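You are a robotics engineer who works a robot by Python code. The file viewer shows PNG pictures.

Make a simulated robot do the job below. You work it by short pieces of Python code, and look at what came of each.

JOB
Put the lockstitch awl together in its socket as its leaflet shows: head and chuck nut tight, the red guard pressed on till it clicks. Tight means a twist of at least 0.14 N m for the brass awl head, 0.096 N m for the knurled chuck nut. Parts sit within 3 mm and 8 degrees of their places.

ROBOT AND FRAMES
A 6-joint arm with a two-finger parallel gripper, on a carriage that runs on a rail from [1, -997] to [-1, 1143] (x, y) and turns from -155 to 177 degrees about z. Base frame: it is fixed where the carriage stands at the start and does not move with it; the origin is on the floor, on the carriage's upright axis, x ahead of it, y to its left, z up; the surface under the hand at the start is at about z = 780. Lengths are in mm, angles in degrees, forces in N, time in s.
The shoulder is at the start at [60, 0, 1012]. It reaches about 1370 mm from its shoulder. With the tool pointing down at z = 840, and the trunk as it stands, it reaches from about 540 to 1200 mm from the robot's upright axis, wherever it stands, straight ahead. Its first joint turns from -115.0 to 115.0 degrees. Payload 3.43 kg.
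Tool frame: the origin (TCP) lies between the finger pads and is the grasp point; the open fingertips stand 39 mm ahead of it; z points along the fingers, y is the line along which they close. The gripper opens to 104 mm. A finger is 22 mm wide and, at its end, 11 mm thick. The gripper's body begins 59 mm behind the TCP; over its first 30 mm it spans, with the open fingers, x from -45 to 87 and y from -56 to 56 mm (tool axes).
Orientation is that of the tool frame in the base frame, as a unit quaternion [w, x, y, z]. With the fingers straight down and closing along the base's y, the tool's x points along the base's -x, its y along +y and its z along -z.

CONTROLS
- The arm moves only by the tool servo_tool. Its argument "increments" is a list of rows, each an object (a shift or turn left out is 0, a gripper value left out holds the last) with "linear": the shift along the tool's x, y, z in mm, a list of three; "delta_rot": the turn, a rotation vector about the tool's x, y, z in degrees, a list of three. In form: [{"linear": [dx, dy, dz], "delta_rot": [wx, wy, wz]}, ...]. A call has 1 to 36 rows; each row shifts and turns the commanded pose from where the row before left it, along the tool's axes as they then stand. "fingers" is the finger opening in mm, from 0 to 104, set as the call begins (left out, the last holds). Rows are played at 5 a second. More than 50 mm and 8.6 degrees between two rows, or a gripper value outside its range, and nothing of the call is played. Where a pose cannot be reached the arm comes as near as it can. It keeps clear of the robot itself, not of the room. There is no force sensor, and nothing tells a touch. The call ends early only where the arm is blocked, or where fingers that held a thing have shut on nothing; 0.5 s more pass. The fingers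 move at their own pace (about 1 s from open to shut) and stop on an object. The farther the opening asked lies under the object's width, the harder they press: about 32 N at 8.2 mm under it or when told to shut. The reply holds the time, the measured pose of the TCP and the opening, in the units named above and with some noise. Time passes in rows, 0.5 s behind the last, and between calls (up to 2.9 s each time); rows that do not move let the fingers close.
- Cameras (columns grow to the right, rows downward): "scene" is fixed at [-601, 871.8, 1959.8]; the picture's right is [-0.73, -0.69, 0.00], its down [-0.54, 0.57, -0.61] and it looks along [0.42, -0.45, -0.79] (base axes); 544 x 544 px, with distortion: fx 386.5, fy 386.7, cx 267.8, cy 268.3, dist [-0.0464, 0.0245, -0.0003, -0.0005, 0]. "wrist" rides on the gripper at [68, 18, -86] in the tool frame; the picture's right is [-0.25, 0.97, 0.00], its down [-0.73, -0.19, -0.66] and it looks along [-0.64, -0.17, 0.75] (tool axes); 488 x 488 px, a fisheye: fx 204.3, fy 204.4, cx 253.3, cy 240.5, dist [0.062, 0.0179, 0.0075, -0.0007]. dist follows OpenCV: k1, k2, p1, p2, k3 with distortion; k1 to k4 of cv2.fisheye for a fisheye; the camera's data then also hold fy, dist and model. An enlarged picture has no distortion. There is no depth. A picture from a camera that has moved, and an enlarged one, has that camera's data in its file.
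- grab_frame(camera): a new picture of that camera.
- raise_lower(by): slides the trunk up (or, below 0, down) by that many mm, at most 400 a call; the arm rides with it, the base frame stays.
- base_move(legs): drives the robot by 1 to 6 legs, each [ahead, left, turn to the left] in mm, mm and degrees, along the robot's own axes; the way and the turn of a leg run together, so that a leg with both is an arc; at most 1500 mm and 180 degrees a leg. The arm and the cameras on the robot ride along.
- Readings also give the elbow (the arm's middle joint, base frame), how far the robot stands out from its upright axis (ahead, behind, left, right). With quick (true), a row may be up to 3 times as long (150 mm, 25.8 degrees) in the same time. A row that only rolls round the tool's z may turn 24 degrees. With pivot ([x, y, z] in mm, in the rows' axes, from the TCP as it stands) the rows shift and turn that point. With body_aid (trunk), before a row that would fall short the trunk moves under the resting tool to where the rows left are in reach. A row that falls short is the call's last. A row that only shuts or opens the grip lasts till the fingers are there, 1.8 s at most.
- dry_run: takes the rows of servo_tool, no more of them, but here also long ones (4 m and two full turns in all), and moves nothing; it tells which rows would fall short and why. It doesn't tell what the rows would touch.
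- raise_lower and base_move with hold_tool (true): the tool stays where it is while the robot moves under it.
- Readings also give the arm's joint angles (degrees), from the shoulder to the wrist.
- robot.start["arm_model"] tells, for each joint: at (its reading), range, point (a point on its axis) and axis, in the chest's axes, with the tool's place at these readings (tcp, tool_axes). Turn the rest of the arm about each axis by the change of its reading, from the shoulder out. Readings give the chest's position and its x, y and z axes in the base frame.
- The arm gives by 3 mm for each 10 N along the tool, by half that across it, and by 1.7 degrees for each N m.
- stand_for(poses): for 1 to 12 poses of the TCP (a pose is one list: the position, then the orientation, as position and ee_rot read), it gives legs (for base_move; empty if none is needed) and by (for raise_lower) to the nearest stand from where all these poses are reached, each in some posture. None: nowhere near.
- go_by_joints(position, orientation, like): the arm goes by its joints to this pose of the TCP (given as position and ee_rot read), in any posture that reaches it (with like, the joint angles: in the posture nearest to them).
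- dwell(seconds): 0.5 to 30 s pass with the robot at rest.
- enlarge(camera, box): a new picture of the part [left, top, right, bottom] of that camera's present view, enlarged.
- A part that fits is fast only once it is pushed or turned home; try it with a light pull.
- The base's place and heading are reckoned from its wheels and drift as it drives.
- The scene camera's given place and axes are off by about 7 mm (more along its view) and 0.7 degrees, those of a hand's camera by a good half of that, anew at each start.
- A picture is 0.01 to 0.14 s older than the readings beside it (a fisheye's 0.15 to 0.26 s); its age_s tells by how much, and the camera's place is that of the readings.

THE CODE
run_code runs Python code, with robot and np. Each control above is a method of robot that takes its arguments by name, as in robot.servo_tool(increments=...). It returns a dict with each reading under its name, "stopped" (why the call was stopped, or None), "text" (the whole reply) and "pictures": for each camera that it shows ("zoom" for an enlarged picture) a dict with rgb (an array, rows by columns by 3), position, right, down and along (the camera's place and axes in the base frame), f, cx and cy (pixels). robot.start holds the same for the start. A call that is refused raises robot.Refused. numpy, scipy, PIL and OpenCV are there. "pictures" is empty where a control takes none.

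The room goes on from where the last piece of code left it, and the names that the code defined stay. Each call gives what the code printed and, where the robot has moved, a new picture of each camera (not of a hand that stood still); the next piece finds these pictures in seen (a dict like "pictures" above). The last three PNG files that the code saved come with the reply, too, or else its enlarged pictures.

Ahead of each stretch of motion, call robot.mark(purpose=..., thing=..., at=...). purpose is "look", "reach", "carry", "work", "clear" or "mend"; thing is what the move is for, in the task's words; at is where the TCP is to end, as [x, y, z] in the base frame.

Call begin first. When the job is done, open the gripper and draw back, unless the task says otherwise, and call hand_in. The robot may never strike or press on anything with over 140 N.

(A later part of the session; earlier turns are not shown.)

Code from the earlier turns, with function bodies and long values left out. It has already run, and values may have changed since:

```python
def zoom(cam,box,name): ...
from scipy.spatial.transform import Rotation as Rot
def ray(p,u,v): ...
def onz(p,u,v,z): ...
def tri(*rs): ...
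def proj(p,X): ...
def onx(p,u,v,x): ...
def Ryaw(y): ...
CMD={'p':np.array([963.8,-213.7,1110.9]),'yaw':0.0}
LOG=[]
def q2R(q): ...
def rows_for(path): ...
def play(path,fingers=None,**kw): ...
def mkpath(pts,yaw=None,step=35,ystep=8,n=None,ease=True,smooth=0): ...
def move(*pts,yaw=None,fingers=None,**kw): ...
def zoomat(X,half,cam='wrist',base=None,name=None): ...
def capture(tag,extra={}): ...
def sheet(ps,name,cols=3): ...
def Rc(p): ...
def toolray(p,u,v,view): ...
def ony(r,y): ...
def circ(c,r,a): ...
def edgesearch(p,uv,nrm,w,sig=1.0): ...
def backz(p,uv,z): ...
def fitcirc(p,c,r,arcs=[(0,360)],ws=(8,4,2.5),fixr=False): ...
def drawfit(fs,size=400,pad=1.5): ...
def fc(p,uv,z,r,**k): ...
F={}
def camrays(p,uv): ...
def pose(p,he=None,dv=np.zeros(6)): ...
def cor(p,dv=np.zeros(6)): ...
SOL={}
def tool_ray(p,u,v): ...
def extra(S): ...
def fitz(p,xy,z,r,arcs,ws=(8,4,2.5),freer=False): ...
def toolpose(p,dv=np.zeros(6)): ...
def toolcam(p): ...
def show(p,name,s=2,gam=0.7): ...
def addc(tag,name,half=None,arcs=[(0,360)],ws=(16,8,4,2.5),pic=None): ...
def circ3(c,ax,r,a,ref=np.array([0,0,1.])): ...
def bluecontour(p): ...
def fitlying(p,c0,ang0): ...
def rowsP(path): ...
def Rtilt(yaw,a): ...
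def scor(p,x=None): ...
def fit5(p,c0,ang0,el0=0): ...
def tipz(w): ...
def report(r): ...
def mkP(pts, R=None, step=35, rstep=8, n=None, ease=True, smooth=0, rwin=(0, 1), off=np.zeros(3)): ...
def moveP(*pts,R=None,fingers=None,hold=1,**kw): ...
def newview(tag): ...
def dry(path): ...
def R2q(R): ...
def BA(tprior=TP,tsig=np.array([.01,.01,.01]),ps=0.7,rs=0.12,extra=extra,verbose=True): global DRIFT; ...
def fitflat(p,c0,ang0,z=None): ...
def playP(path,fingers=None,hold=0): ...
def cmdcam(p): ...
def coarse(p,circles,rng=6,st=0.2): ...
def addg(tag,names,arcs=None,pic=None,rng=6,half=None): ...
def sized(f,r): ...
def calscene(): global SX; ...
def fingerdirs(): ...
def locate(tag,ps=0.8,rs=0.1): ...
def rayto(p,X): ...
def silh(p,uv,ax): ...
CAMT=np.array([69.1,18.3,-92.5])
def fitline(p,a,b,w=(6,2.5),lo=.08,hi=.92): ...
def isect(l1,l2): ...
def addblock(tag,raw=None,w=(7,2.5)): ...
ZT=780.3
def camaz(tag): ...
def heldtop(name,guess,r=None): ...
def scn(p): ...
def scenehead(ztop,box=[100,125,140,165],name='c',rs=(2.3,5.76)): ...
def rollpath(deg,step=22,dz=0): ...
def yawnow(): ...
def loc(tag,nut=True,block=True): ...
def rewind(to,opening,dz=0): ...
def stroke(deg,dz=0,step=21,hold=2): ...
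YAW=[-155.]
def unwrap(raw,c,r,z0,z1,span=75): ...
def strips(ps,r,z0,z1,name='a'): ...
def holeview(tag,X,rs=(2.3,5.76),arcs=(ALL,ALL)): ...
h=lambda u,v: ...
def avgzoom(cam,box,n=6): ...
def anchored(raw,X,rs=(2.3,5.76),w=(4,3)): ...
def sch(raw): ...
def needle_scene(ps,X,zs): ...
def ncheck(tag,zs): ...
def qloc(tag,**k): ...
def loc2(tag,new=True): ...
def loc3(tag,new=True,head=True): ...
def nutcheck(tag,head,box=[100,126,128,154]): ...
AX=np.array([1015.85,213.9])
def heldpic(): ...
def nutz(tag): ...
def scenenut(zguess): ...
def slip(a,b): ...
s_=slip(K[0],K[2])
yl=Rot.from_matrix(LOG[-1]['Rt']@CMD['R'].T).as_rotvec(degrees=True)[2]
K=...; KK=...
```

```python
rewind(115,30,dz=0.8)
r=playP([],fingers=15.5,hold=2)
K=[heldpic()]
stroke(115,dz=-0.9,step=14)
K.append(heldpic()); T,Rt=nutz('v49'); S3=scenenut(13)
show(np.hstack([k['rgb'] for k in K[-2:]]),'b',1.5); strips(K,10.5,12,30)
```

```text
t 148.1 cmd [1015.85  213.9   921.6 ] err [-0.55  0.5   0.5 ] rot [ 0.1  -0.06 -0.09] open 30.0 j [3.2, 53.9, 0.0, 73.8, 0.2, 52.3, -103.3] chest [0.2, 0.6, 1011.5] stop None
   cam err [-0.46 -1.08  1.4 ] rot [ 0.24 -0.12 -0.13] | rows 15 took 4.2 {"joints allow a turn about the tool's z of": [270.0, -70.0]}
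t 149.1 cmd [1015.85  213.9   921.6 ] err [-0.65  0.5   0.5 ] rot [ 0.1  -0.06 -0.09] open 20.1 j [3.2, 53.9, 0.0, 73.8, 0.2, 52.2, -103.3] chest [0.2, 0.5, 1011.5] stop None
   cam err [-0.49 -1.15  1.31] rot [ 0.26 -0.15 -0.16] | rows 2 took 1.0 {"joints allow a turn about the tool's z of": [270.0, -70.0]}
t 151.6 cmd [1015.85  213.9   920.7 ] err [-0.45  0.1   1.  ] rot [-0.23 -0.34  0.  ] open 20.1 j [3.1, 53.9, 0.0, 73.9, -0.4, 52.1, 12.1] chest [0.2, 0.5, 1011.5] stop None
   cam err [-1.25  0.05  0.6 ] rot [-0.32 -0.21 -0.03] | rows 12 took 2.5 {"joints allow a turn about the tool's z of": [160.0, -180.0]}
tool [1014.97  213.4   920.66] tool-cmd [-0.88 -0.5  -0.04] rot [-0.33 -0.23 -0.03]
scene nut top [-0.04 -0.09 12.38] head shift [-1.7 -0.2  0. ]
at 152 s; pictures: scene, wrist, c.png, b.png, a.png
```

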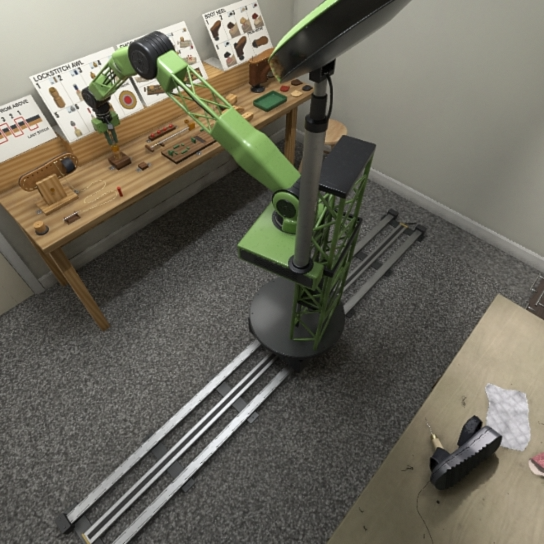

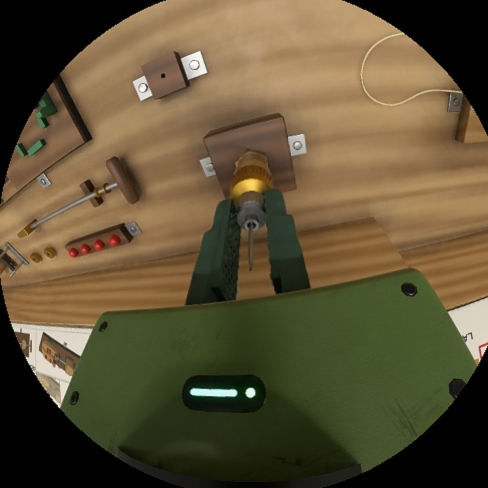

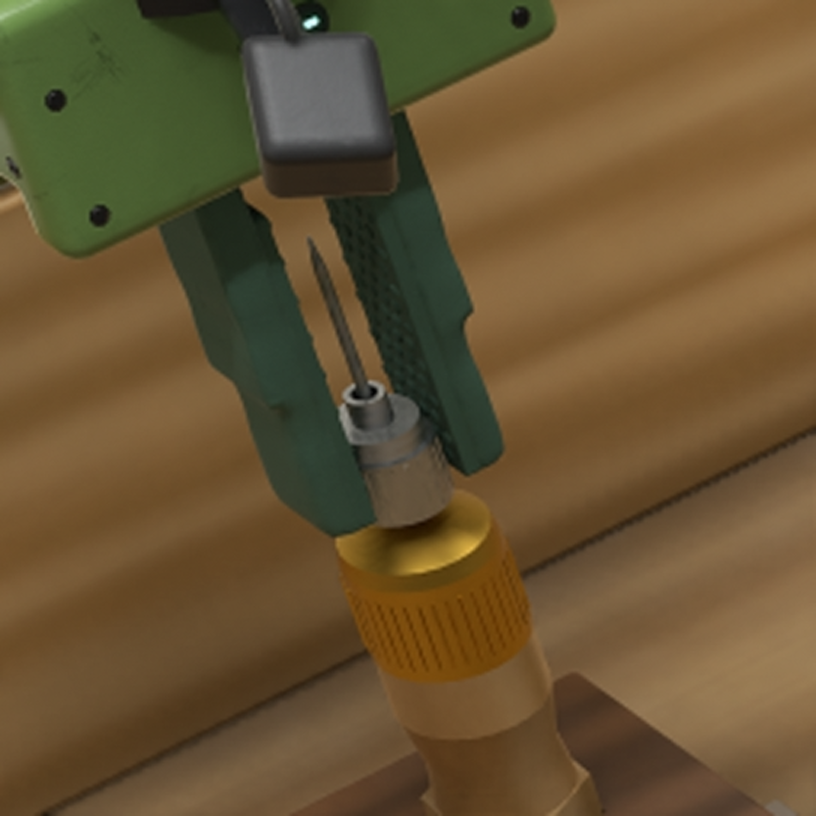

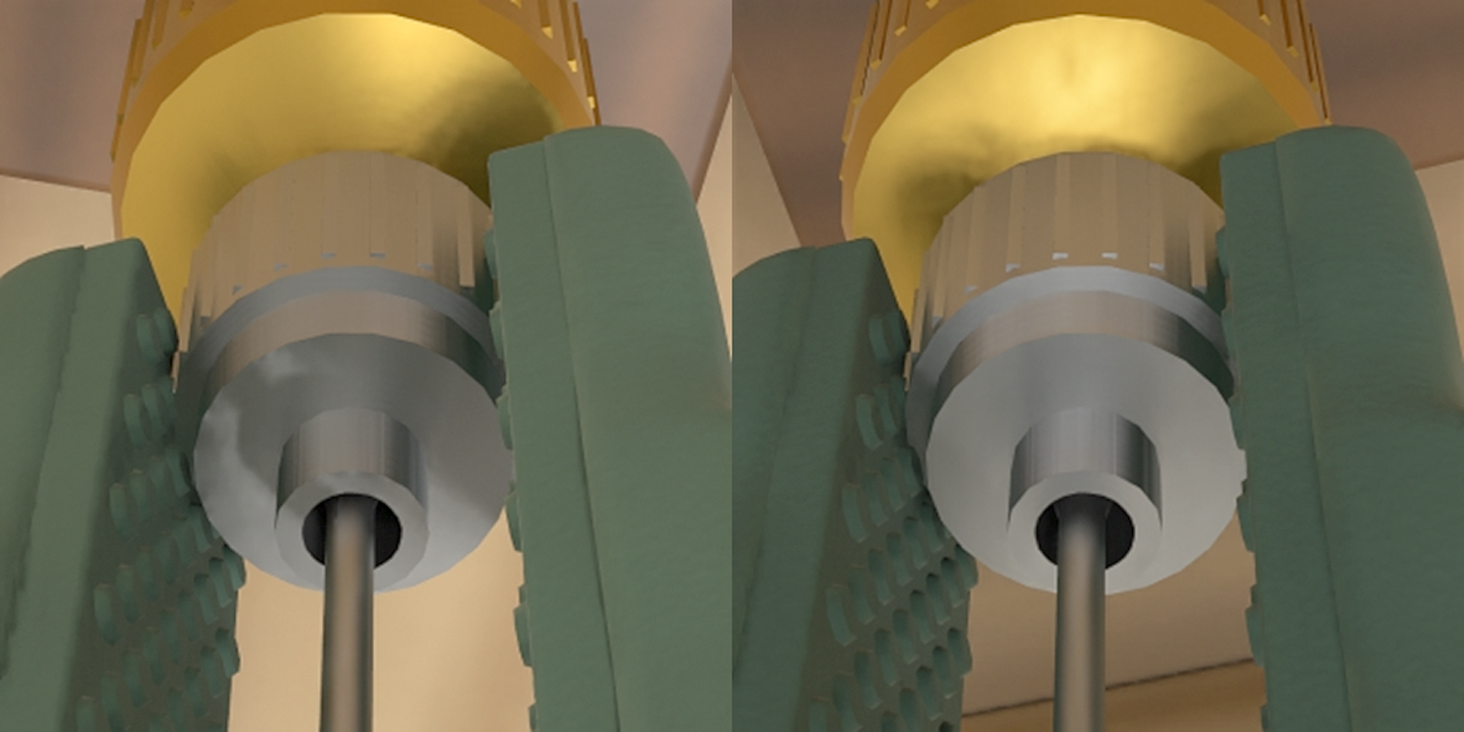

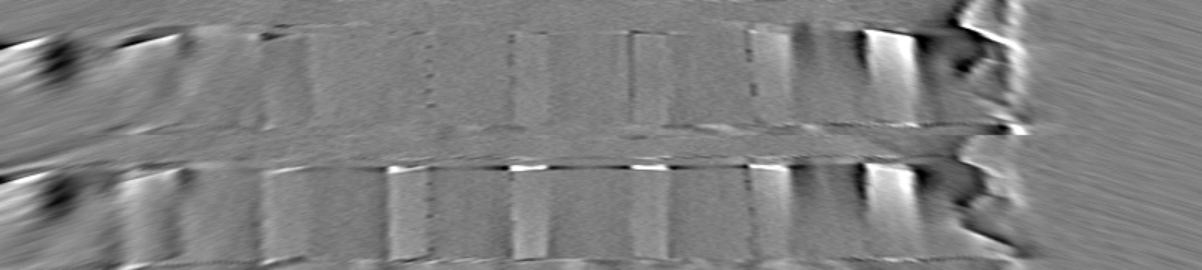

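```python
stroke(155,dz=-0.7,step=18)
K.append(heldpic())
show(np.hstack([k['rgb'] for k in K[-2:]]),'b',1.5); strips(K,10.5,12,30)
```

```text
t 154.3 cmd [1015.85  213.9   920.  ] err [-0.45  0.4   0.8 ] rot [-0.    0.   -0.18] open 20.1 j [3.2, 54.0, 0.0, 73.8, 0.0, 52.4, 166.9] chest [0.1, 0.5, 1011.5] stop None
   cam err [-0.28 -1.47  1.57] rot [ 0.03  0.04 -0.2 ] | rows 13 took 2.7 {"joints allow a turn about the tool's z of": [0.0, -340.0]}
at 154 s; pictures: scene, wrist, z.png, b.png, a.png
```

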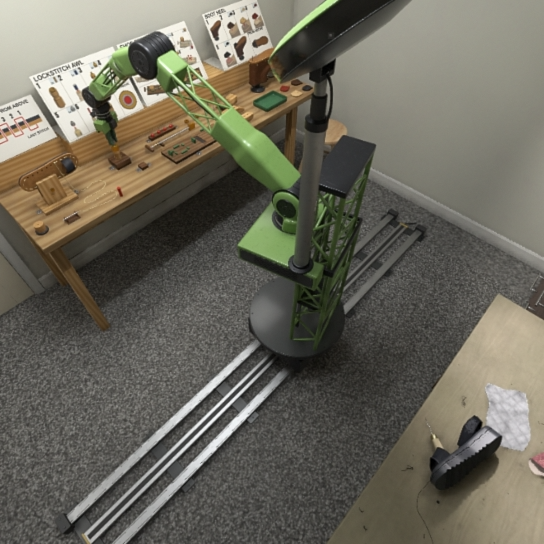

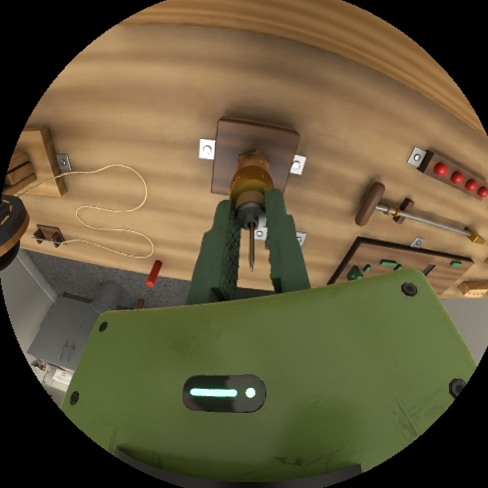

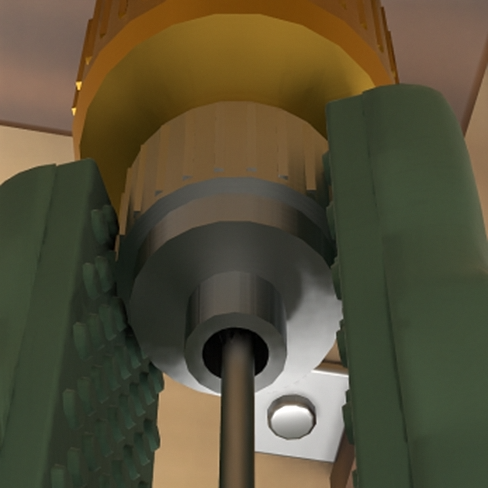

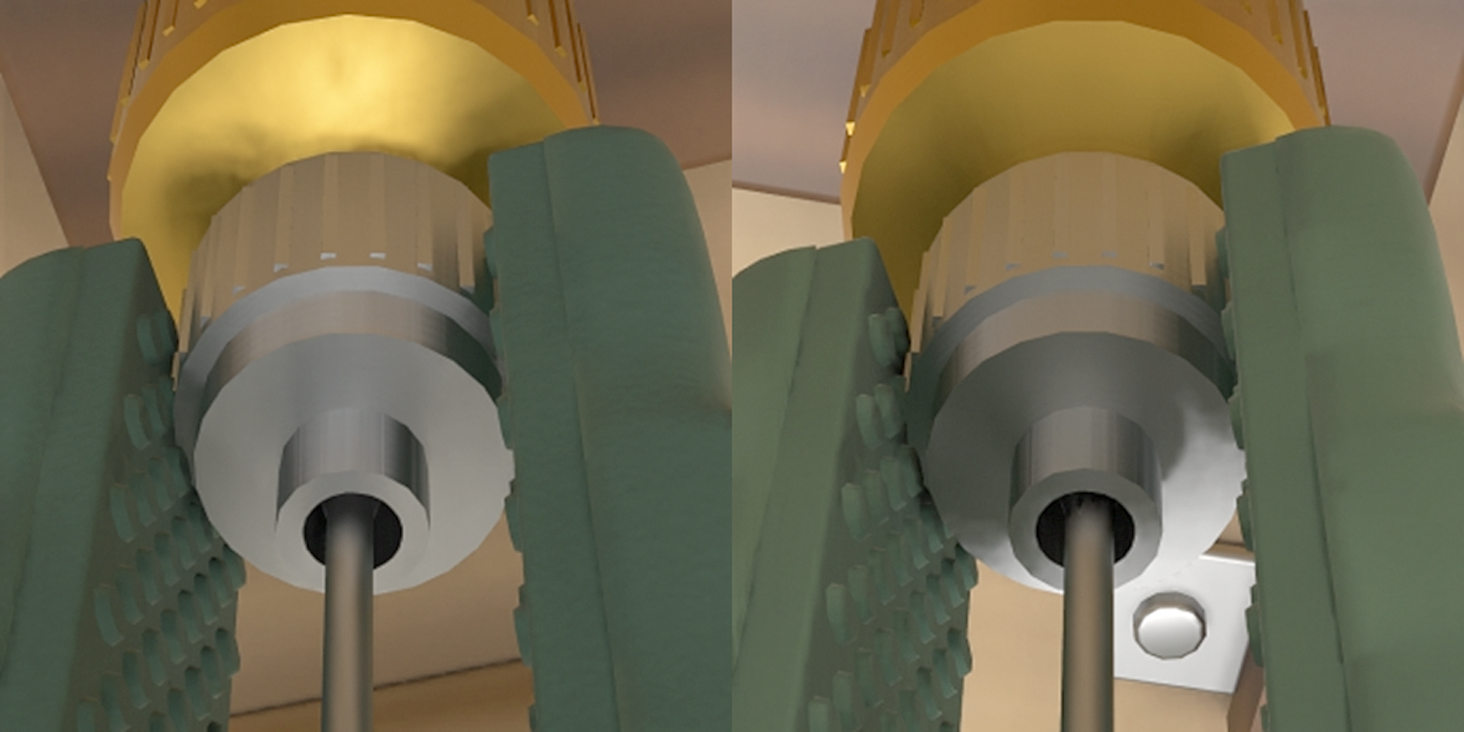

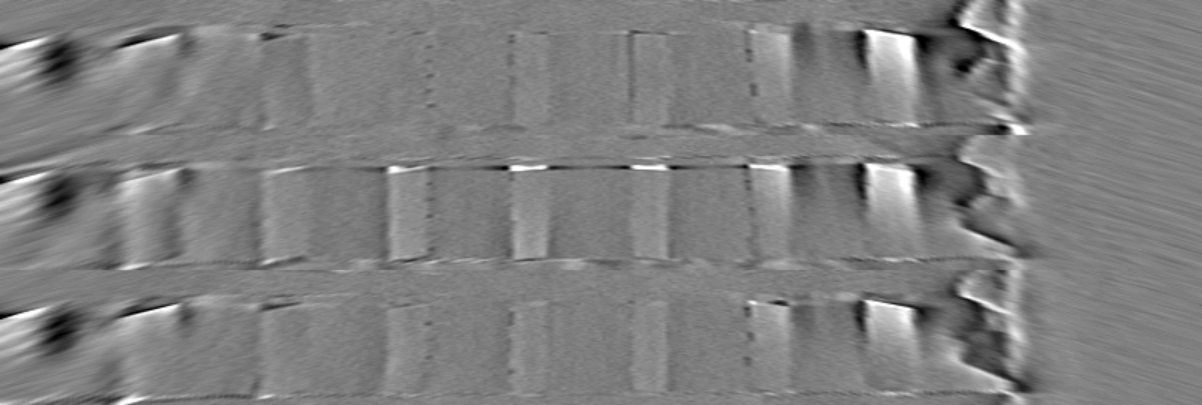

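```python
rewind(178,30,dz=0.5)
r=playP([],fingers=15.5,hold=2)
K=[heldpic()]; scenenut(12)
stroke(178,dz=-1.0)
K.append(heldpic()); T,Rt=nutz('v50'); S3=scenenut(12)
show(np.hstack([k['rgb'] for k in K[-2:]]),'b',1.5); strips(K,10.5,12,30)
```

```text
t 159.2 cmd [1015.85  213.9   920.5 ] err [-0.15  0.6  -0.  ] rot [ 0.    0.11 -0.06] open 29.0 j [3.2, 54.0, 0.0, 73.7, -0.1, 52.4, -166.1] chest [0.3, 0.6, 1011.5] stop None
   cam err [-1.19 -0.89  1.59] rot [ 0.    0.13 -0.01] | rows 17 took 4.9 {"joints allow a turn about the tool's z of": [330.0, 0.0]}
t 160.3 cmd [1015.85  213.9   920.5 ] err [-0.35  0.6   0.2 ] rot [ 0.    0.11 -0.06] open 20.9 j [3.2, 54.0, 0.0, 73.8, -0.1, 52.4, -166.1] chest [0.2, 0.5, 1011.5] stop None
   cam err [-1.37 -0.94  1.78] rot [ 0.01  0.12 -0.04] | rows 2 took 1.1 {"joints allow a turn about the tool's z of": [330.0, 0.0]}
scene nut top [-0.04 -0.1  12.16] head shift [-1.2 -0.4  0. ]
t 163.2 cmd [1015.85  213.9   919.5 ] err [-1.45  0.3   0.9 ] rot [-0.23  0.11  0.23] open 20.1 j [3.1, 54.0, 0.0, 73.7, -0.3, 52.4, 11.8] chest [0.2, 0.5, 1011.5] stop None
   cam err [-1.35  0.38  1.7 ] rot [-0.32  0.11  0.25] | rows 13 took 2.9 {"joints allow a turn about the tool's z of": [160.0, -180.0]}
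tool [1014.94  213.55  919.7 ] tool-cmd [-0.91 -0.35  0.2 ] rot [-0.32  0.09  0.24]
scene nut top [ 0.02  0.05 11.6 ] head shift [-1.2  0.1  0. ]
at 163 s; pictures: scene, wrist, c.png, b.png, a.png
```

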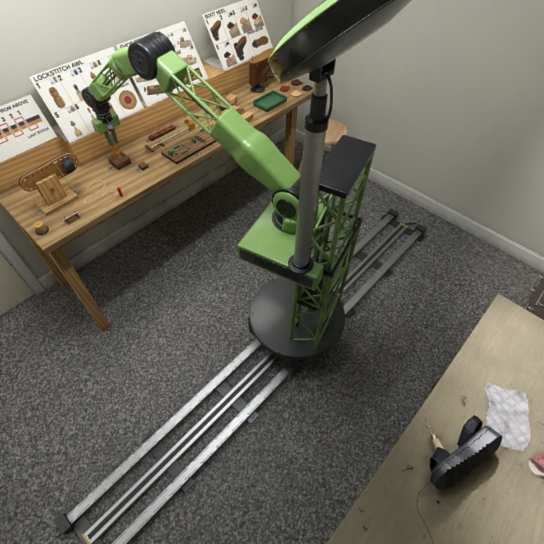

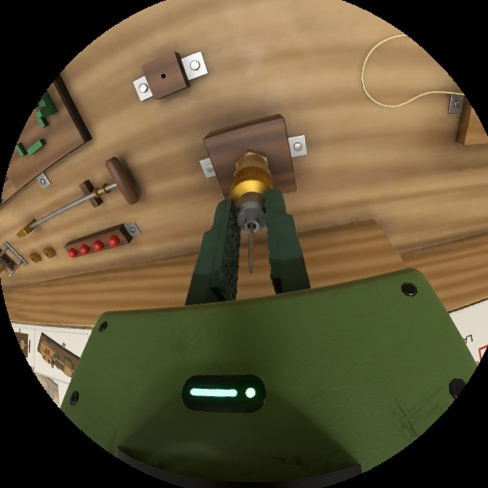

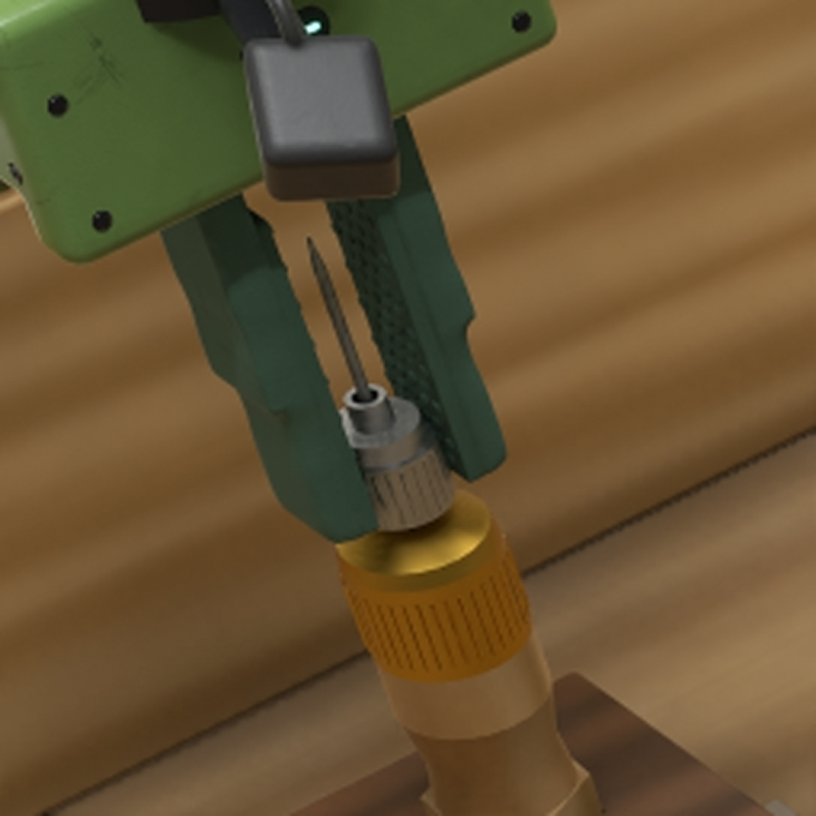

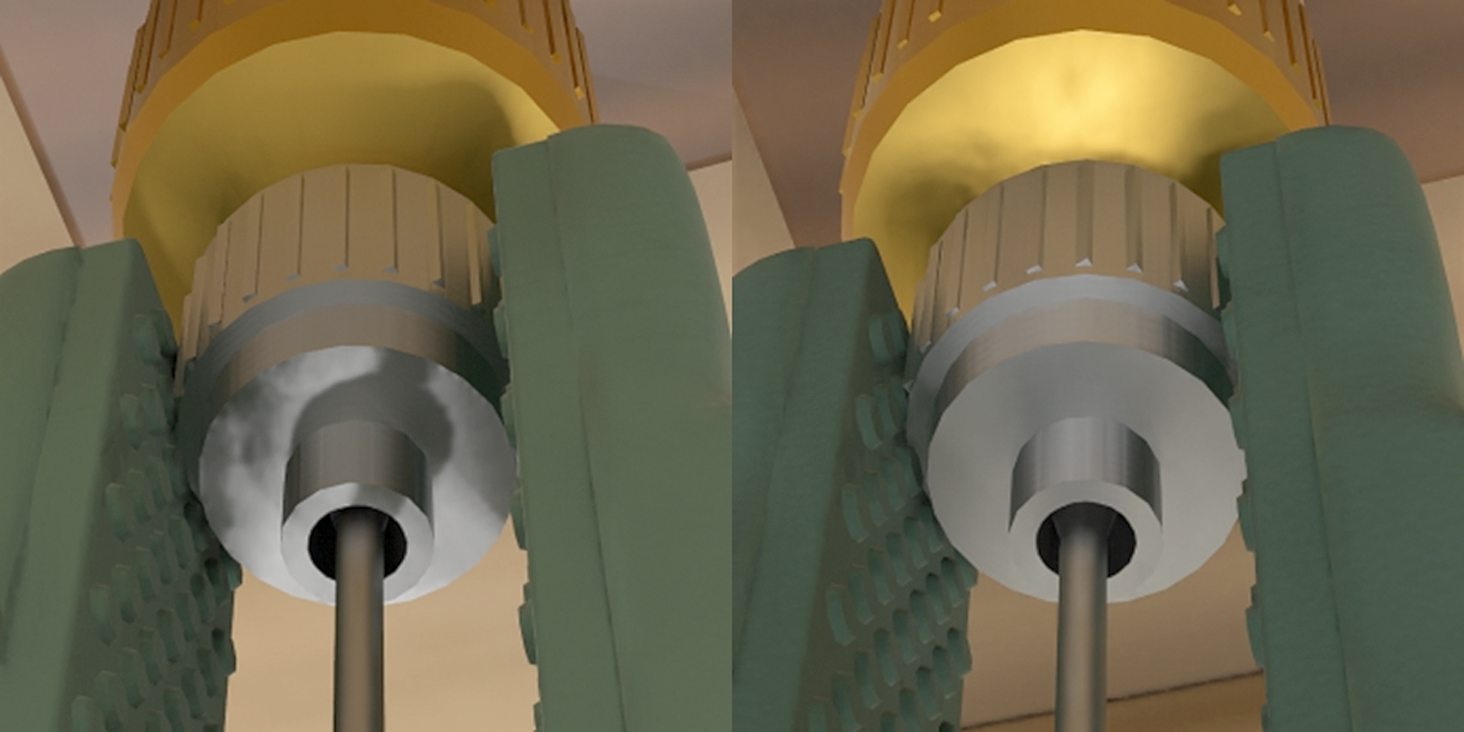

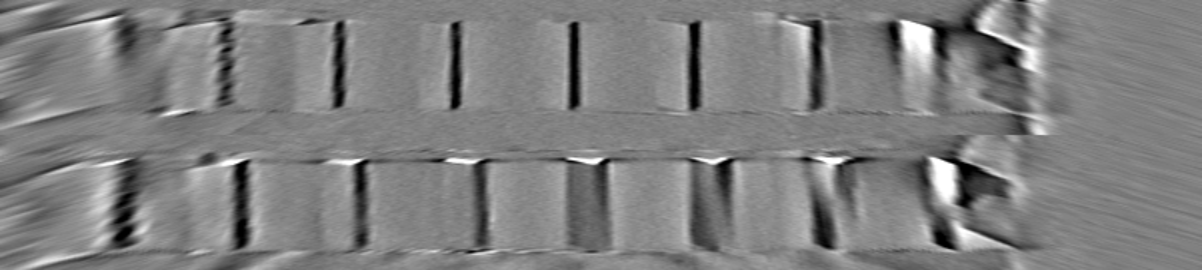

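```python
path=[(CMD['p'],CMD['R'])]*2+rollpath(22,6)
r=playP(path,fingers=12.2,hold=1); YAW[0]-=22
K.append(heldpic()); T,Rt=nutz('v51'); S4=scenenut(12)
robot.mark(purpose='clear',thing='knurled chuck nut',at=[float(AX[0]),float(AX[1]),992.])
r=playP([],fingers=38,hold=3)
T2,Rt2=nutz('v52'); print('spring back',Rot.from_matrix(Rt@Rt2.T).as_rotvec(degrees=True))
K.append(heldpic()); S5=scenenut(12)
show(np.hstack([k['rgb'] for k in K[-3:]]),'b',1.1); strips(K,10.5,12,30)
show(np.hstack([q['rgb'][200:480,160:380] for q in (S3,S4,S5)]),'c',2.2,1)
```

```text
t 165.6 cmd [1015.85  213.9   919.5 ] err [-1.55 -0.1   0.9 ] rot [-0.16 -0.2   0.1 ] open 20.9 j [3.2, 54.0, 0.0, 73.9, -0.2, 52.1, 33.7] chest [0.2, 0.5, 1011.5] stop None
   cam err [-2.48 -0.55  1.95] rot [-0.19 -0.08  0.26] | rows 9 took 2.4 {"joints allow a turn about the tool's z of": [130.0, -200.0]}
tool [1014.87  212.8   919.71] tool-cmd [-0.98 -1.1   0.21] rot [-0.17 -0.13  0.29]
scene nut top [-0.04 -0.09 11.7 ] head shift [-0.9  0.2  0. ]
t 166.6 cmd [1015.85  213.9   919.5 ] err [-1.55 -0.1   0.9 ] rot [-0.13 -0.09 -0.26] open 37.9 j [3.2, 54.0, 0.0, 73.9, -0.2, 52.1, 34.2] chest [0.2, 0.5, 1011.5] stop None
   cam err [-1.87  0.34  1.29] rot [-0.2  -0.11 -0.35] | rows 3 took 1.0 {"joints allow a turn about the tool's z of": [130.0, -200.0]}
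tool [1014.76  213.05  919.65] tool-cmd [-1.09 -0.85  0.14] rot [-0.2  -0.14 -0.33]
spring back [0.03 0.01 0.62]
scene nut top [-0.04 -0.09 11.7 ] head shift [-0.7  0.4  0. ]
at 167 s; pictures: scene, wrist, b.png, a.png, c.png
```

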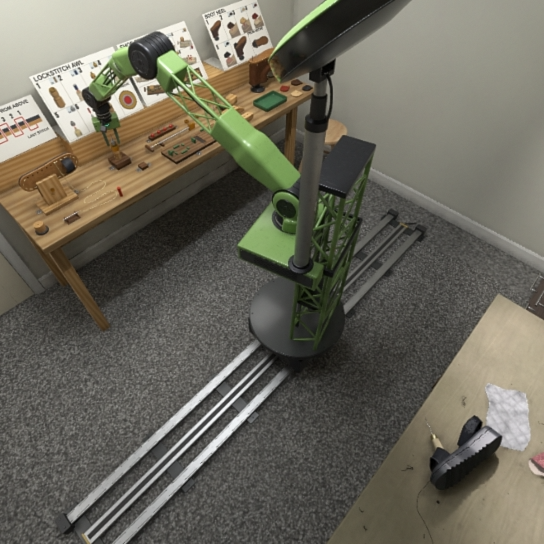

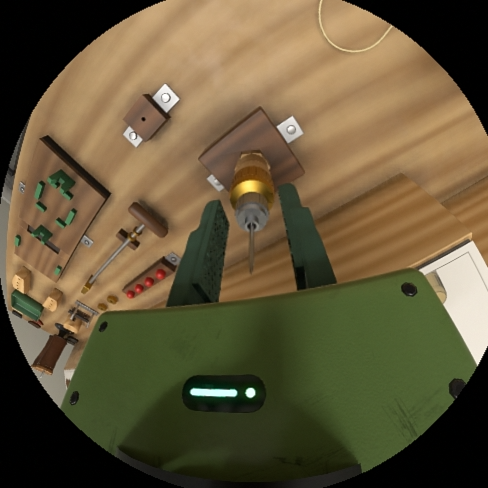

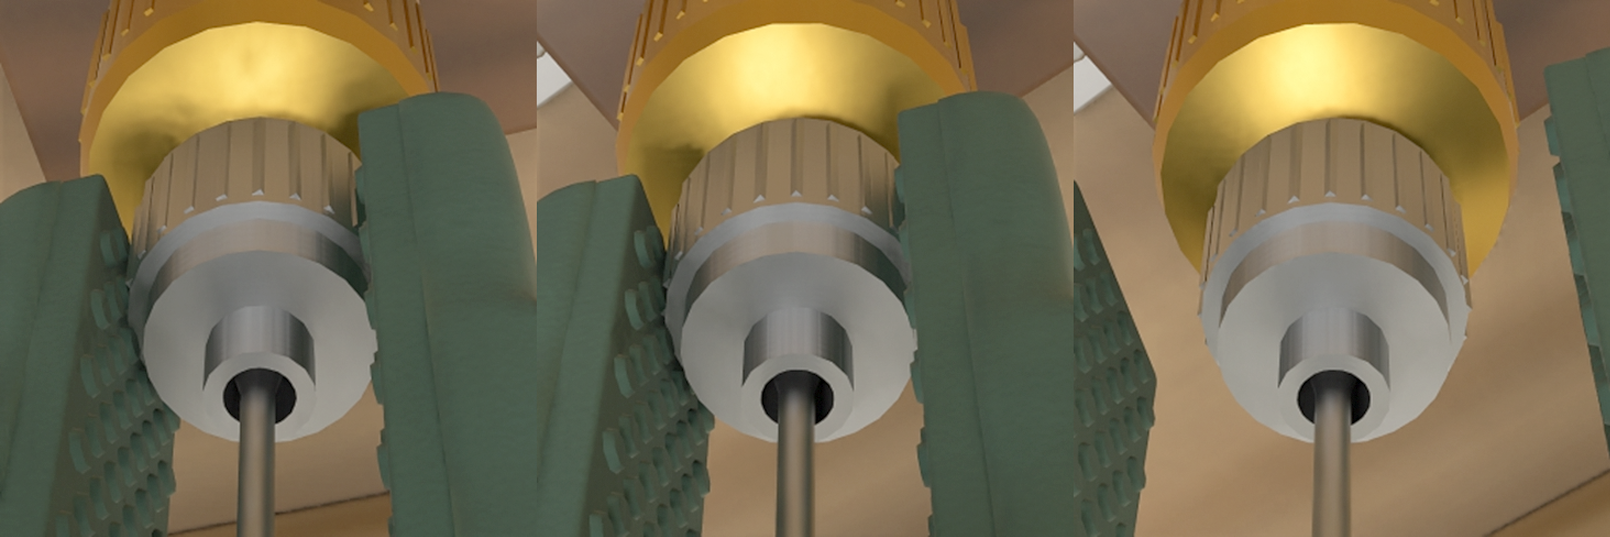

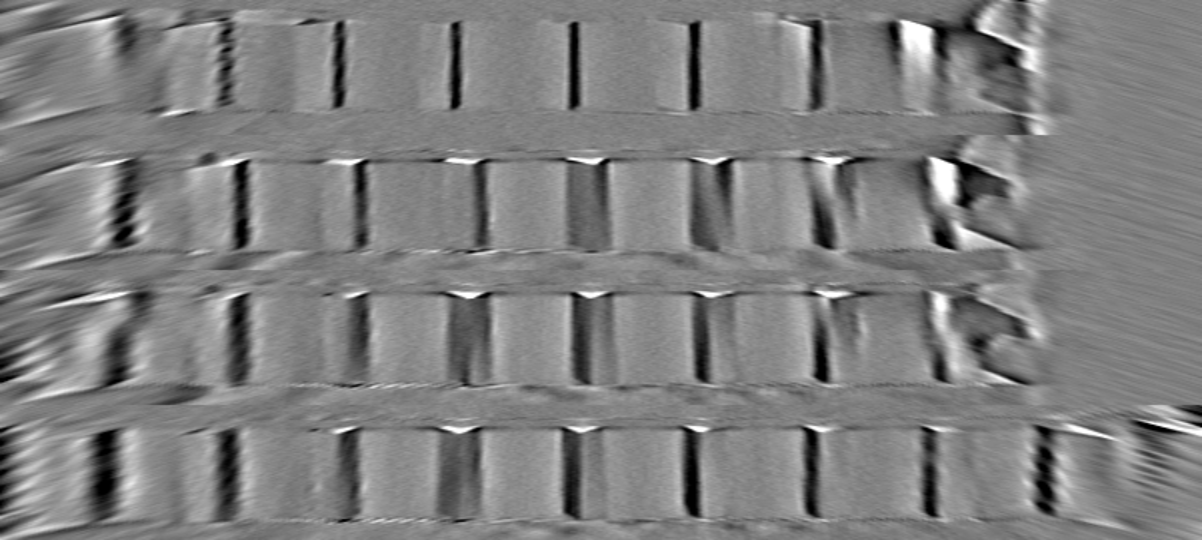

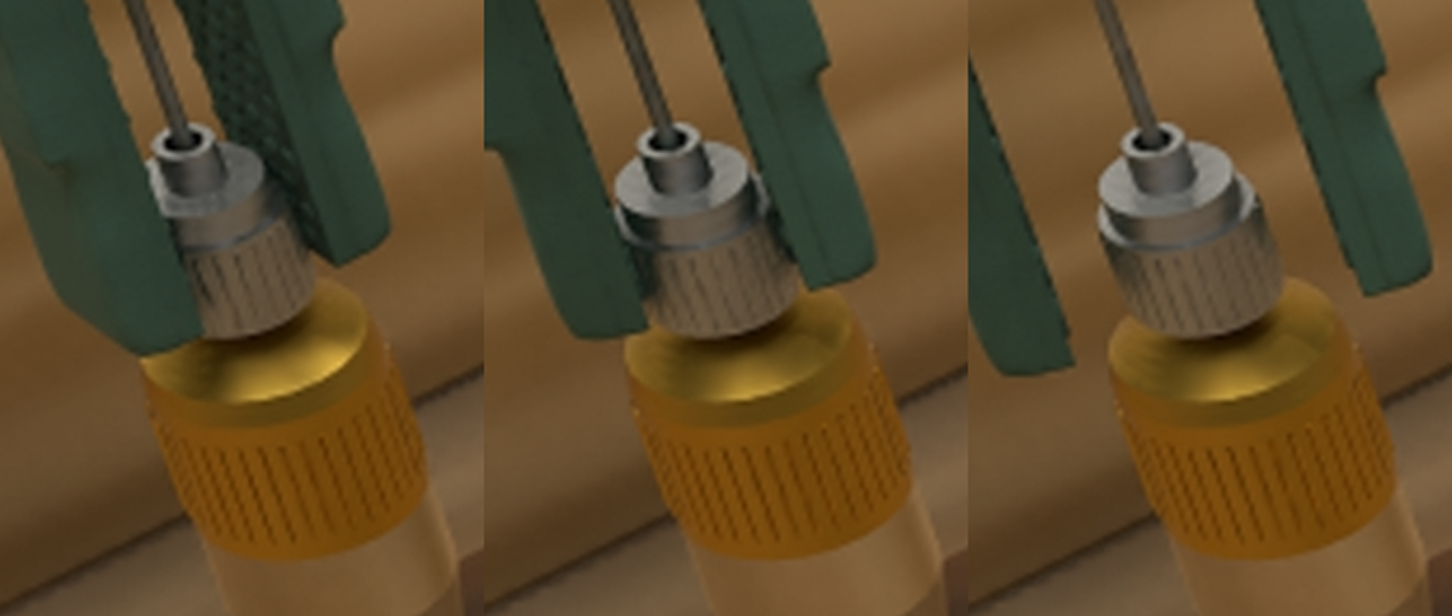

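```python
G=SOL['gtop'].copy(); OFF=np.array([-0.6,-0.5,0.8])
Pd=np.r_[G[:2],ZT+22+tipz(14)]-OFF
robot.mark(purpose='reach',thing='red guard',at=[float(v) for v in Pd])
P=CMD['p'].copy(); R=CMD['R']
pre=[(P+[0,0,z],R) for z in (10,28,50,70)]
CMD['p']=pre[-1][0]
path=pre+mkP((P+[0,0,105],Pd+[25,-16,150],Pd+[0,0,85],Pd+[0,0,42]),Ryaw(-80),smooth=3,step=30); CMD['p']=P
r=playP(path,hold=3); YAW[0]=-80.
v53=newview('v53'); b=cor(v53['full'])
v53['g']=zoomat(G-[0,0,20],34,base=b); show(v53['g'],'b',2,1)
fs=addg('v53',['nbh']); sheet([drawfit(fs,400,8)],'a',1)
```

```text
t 170.8 cmd [807.07 347.46 867.4 ] err [-0.57 -1.06 -0.5 ] rot [-0.07 -0.09 -0.02] open 37.9 j [-9.0, 47.0, 0.0, 101.2, -0.1, 31.8, 104.1] chest [0.2, 0.5, 1011.5] stop None
   cam err [ 0.25 -0.74  2.42] rot [ 0.01 -0.04 -0.21] | rows 21 took 4.2 {"joints allow a turn about the tool's z of": [60.0, -270.0]}
v53 nbh [ -822.08 -1030.58     0.  ] 1316.484 2.3 0.0
at 171 s; pictures: scene, wrist, b.png, a.png
```

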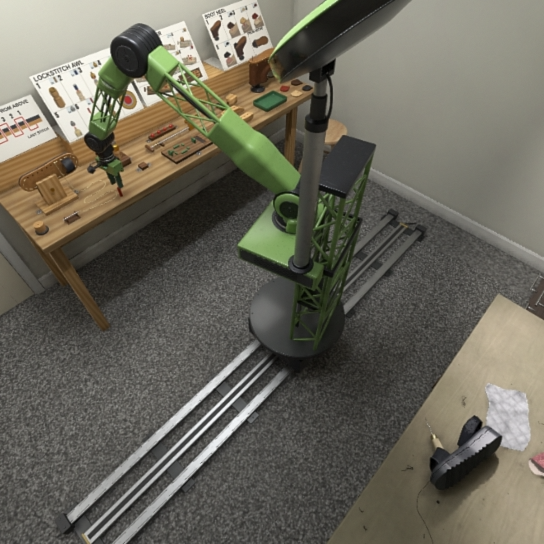

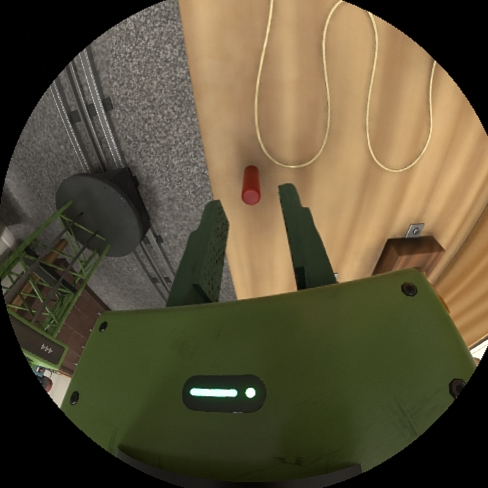

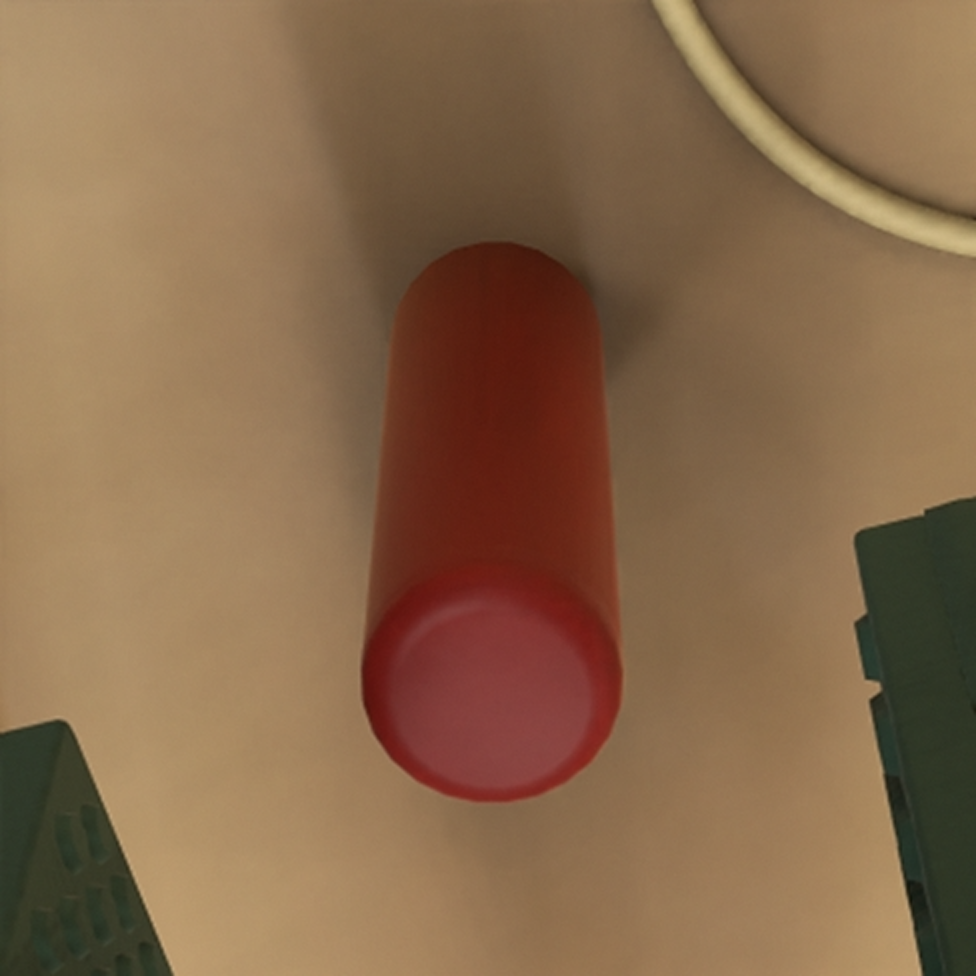

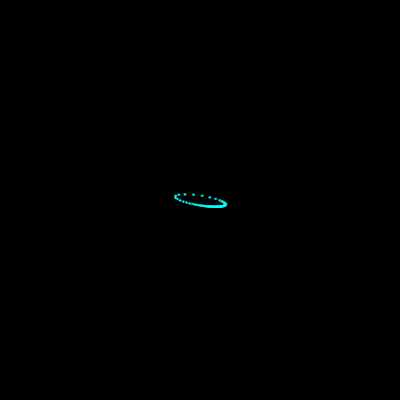

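```python
del F['v53','nbh']
def guardfit(raw,zb):
    p=toolcam(raw); a0=np.degrees(np.arctan2(CAMT[1],CAMT[0])); c=np.array([0,0,zb])
    A=[(a0-85,a0+85)]; B=[(a0+100,a0+260)]
    o=coarse(p,[(c,7,A),(c-[0,0,46.5],7,B)],4); fb=fitcirc(p,c+o,7,arcs=A,ws=(5,3,2),fixr=True); ft=fitcirc(p,c+o-[0,0,46.5],7,arcs=B,ws=(6,3,2))
    print('guard in tool: bottom',fb['c'],'top',ft['c'],round(ft['r'],2),round(fb['res'],3),round(ft['res'],3)); return fb,ft
zest=lambda:np.mean([CMD['p'][2]+0.7,LOG[-1]['pos'][2]+0.2,LOG[-1]['T'][2]-0.4])
fb,ft=guardfit(v53['g'],zest()-ZT); e=(fb['c']+ft['c'])/2
assert np.hypot(*e[:2])<3
Pd=np.r_[(CMD['p']+CMD['R']@np.r_[fb['c'][:2]*0.8,0])[:2],Pd[2]]
r=moveP(Pd+[0,0,30],Pd,step=12,hold=3)
v54=newview('v54'); v54['g']=zoom('wrist',[212,165,292,245],'b')
fb,ft=guardfit(v54['g'],zest()-ZT); sheet([drawfit([fb,ft],800,1.3)],'a',1)
```

```text
guard in tool: bottom [ 0.18 -0.79 87.91] top [-0.61 -1.03 41.41] 7.09 0.043 0.016
t 172.7 cmd [806.42 347.5  825.4 ] err [-0.62 -0.2   1.  ] rot [-0.07 -0.09 -0.02] open 37.9 j [-9.1, 49.8, 0.0, 101.6, -0.1, 28.5, 104.2] chest [0.2, 0.5, 1011.5] stop None
   cam err [-0.53  1.27  0.56] rot [-0.02 -0.07 -0.03] | rows 9 took 1.9 {"joints allow a turn about the tool's z of": [60.0, -270.0]}
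guard in tool: bottom [-1.59 -0.28 45.79] top [-2.98 -0.65 -0.71] 7.03 0.045 0.019
at 173 s; pictures: scene, wrist, b.png, a.png
```

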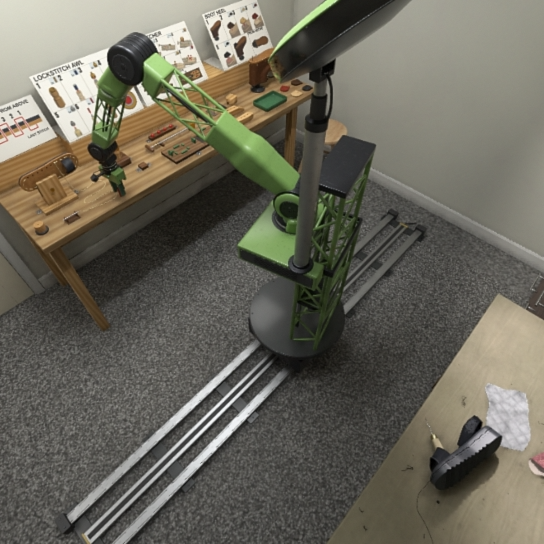

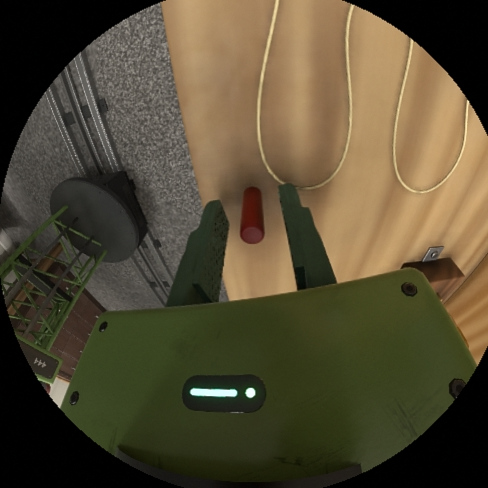

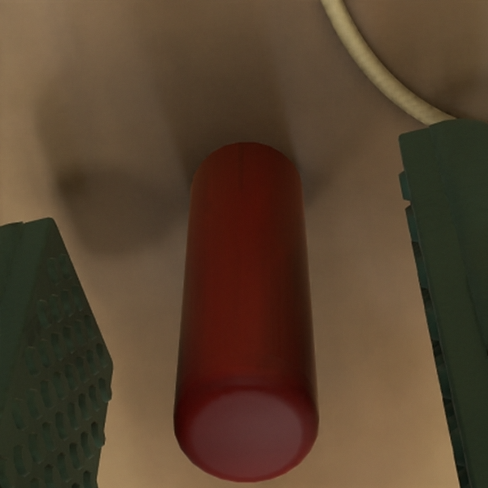

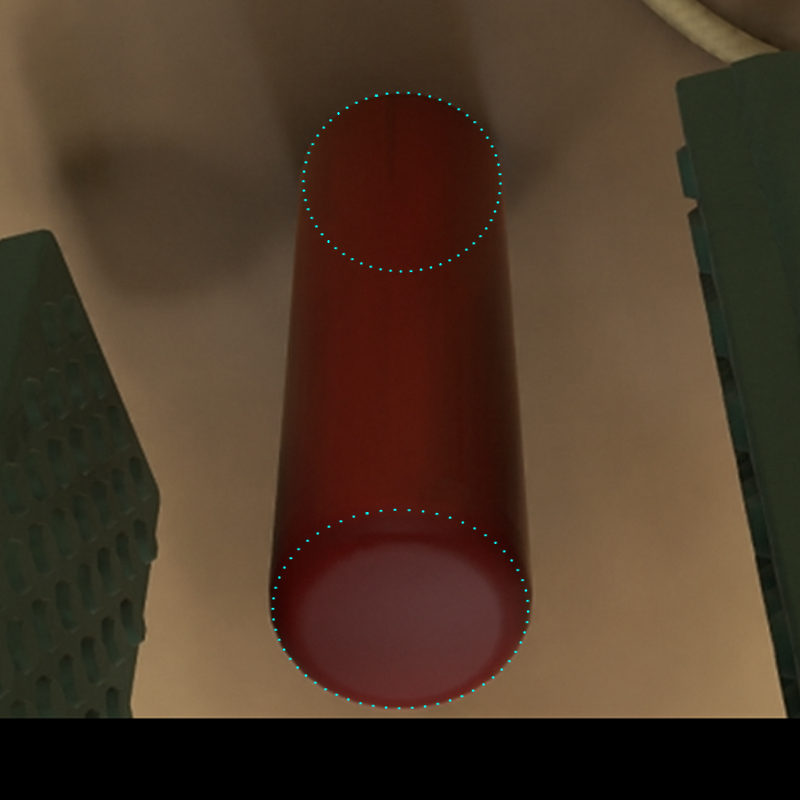

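```python
r=playP([(CMD['p']+CMD['R']@np.array([-1.2,-0.25,0]),CMD['R'])],fingers=22,hold=1)
fb,ft=guardfit(zoom('wrist',[212,170,292,250],'b'),zest()-ZT)
assert abs(fb['c'][1])<1.3
r=playP([],fingers=4,hold=3)
v55=newview('v55'); v55['g']=zoom('wrist',[212,170,292,250],'b'); GZ=zest()-ZT
fb,ft=guardfit(v55['g'],GZ); sheet([drawfit([fb,ft],800,1.3)],'a',1)
sc=zoom('scene',[102,168,136,202],'c')
```

```text
t 173.4 cmd [806.38 346.27 825.4 ] err [ 0.22 -0.27  0.2 ] rot [-0.07 -0.09 -0.02] open 21.9 j [-9.0, 49.8, 0.0, 101.6, -0.1, 28.5, 104.1] chest [0.2, 0.6, 1011.5] stop None
   cam err [-0.9   0.32  1.32] rot [-0.06  0.1  -0.07] | rows 2 took 0.7 {"joints allow a turn about the tool's z of": [60.0, -270.0]}
guard in tool: bottom [ 0.13  0.08 45.77] top [-1.15 -0.27 -0.73] 7.04 0.038 0.016
t 174.6 cmd [806.38 346.27 825.4 ] err [ 0.32 -0.37  0.1 ] rot [-0.07 -0.09 -0.02] open 14.4 j [-9.0, 49.8, 0.0, 101.6, -0.1, 28.5, 104.1] chest [0.2, 0.5, 1011.5] stop None
   cam err [-0.91  0.23  1.32] rot [-0.06  0.1  -0.07] | rows 3 took 1.2 {"joints allow a turn about the tool's z of": [60.0, -270.0]}
guard in tool: bottom [-0.85 -0.24 45.74] top [-2.4  -0.48 -0.76] 6.89 0.022 0.017
at 175 s; pictures: scene, wrist, b.png, a.png, c.png
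```

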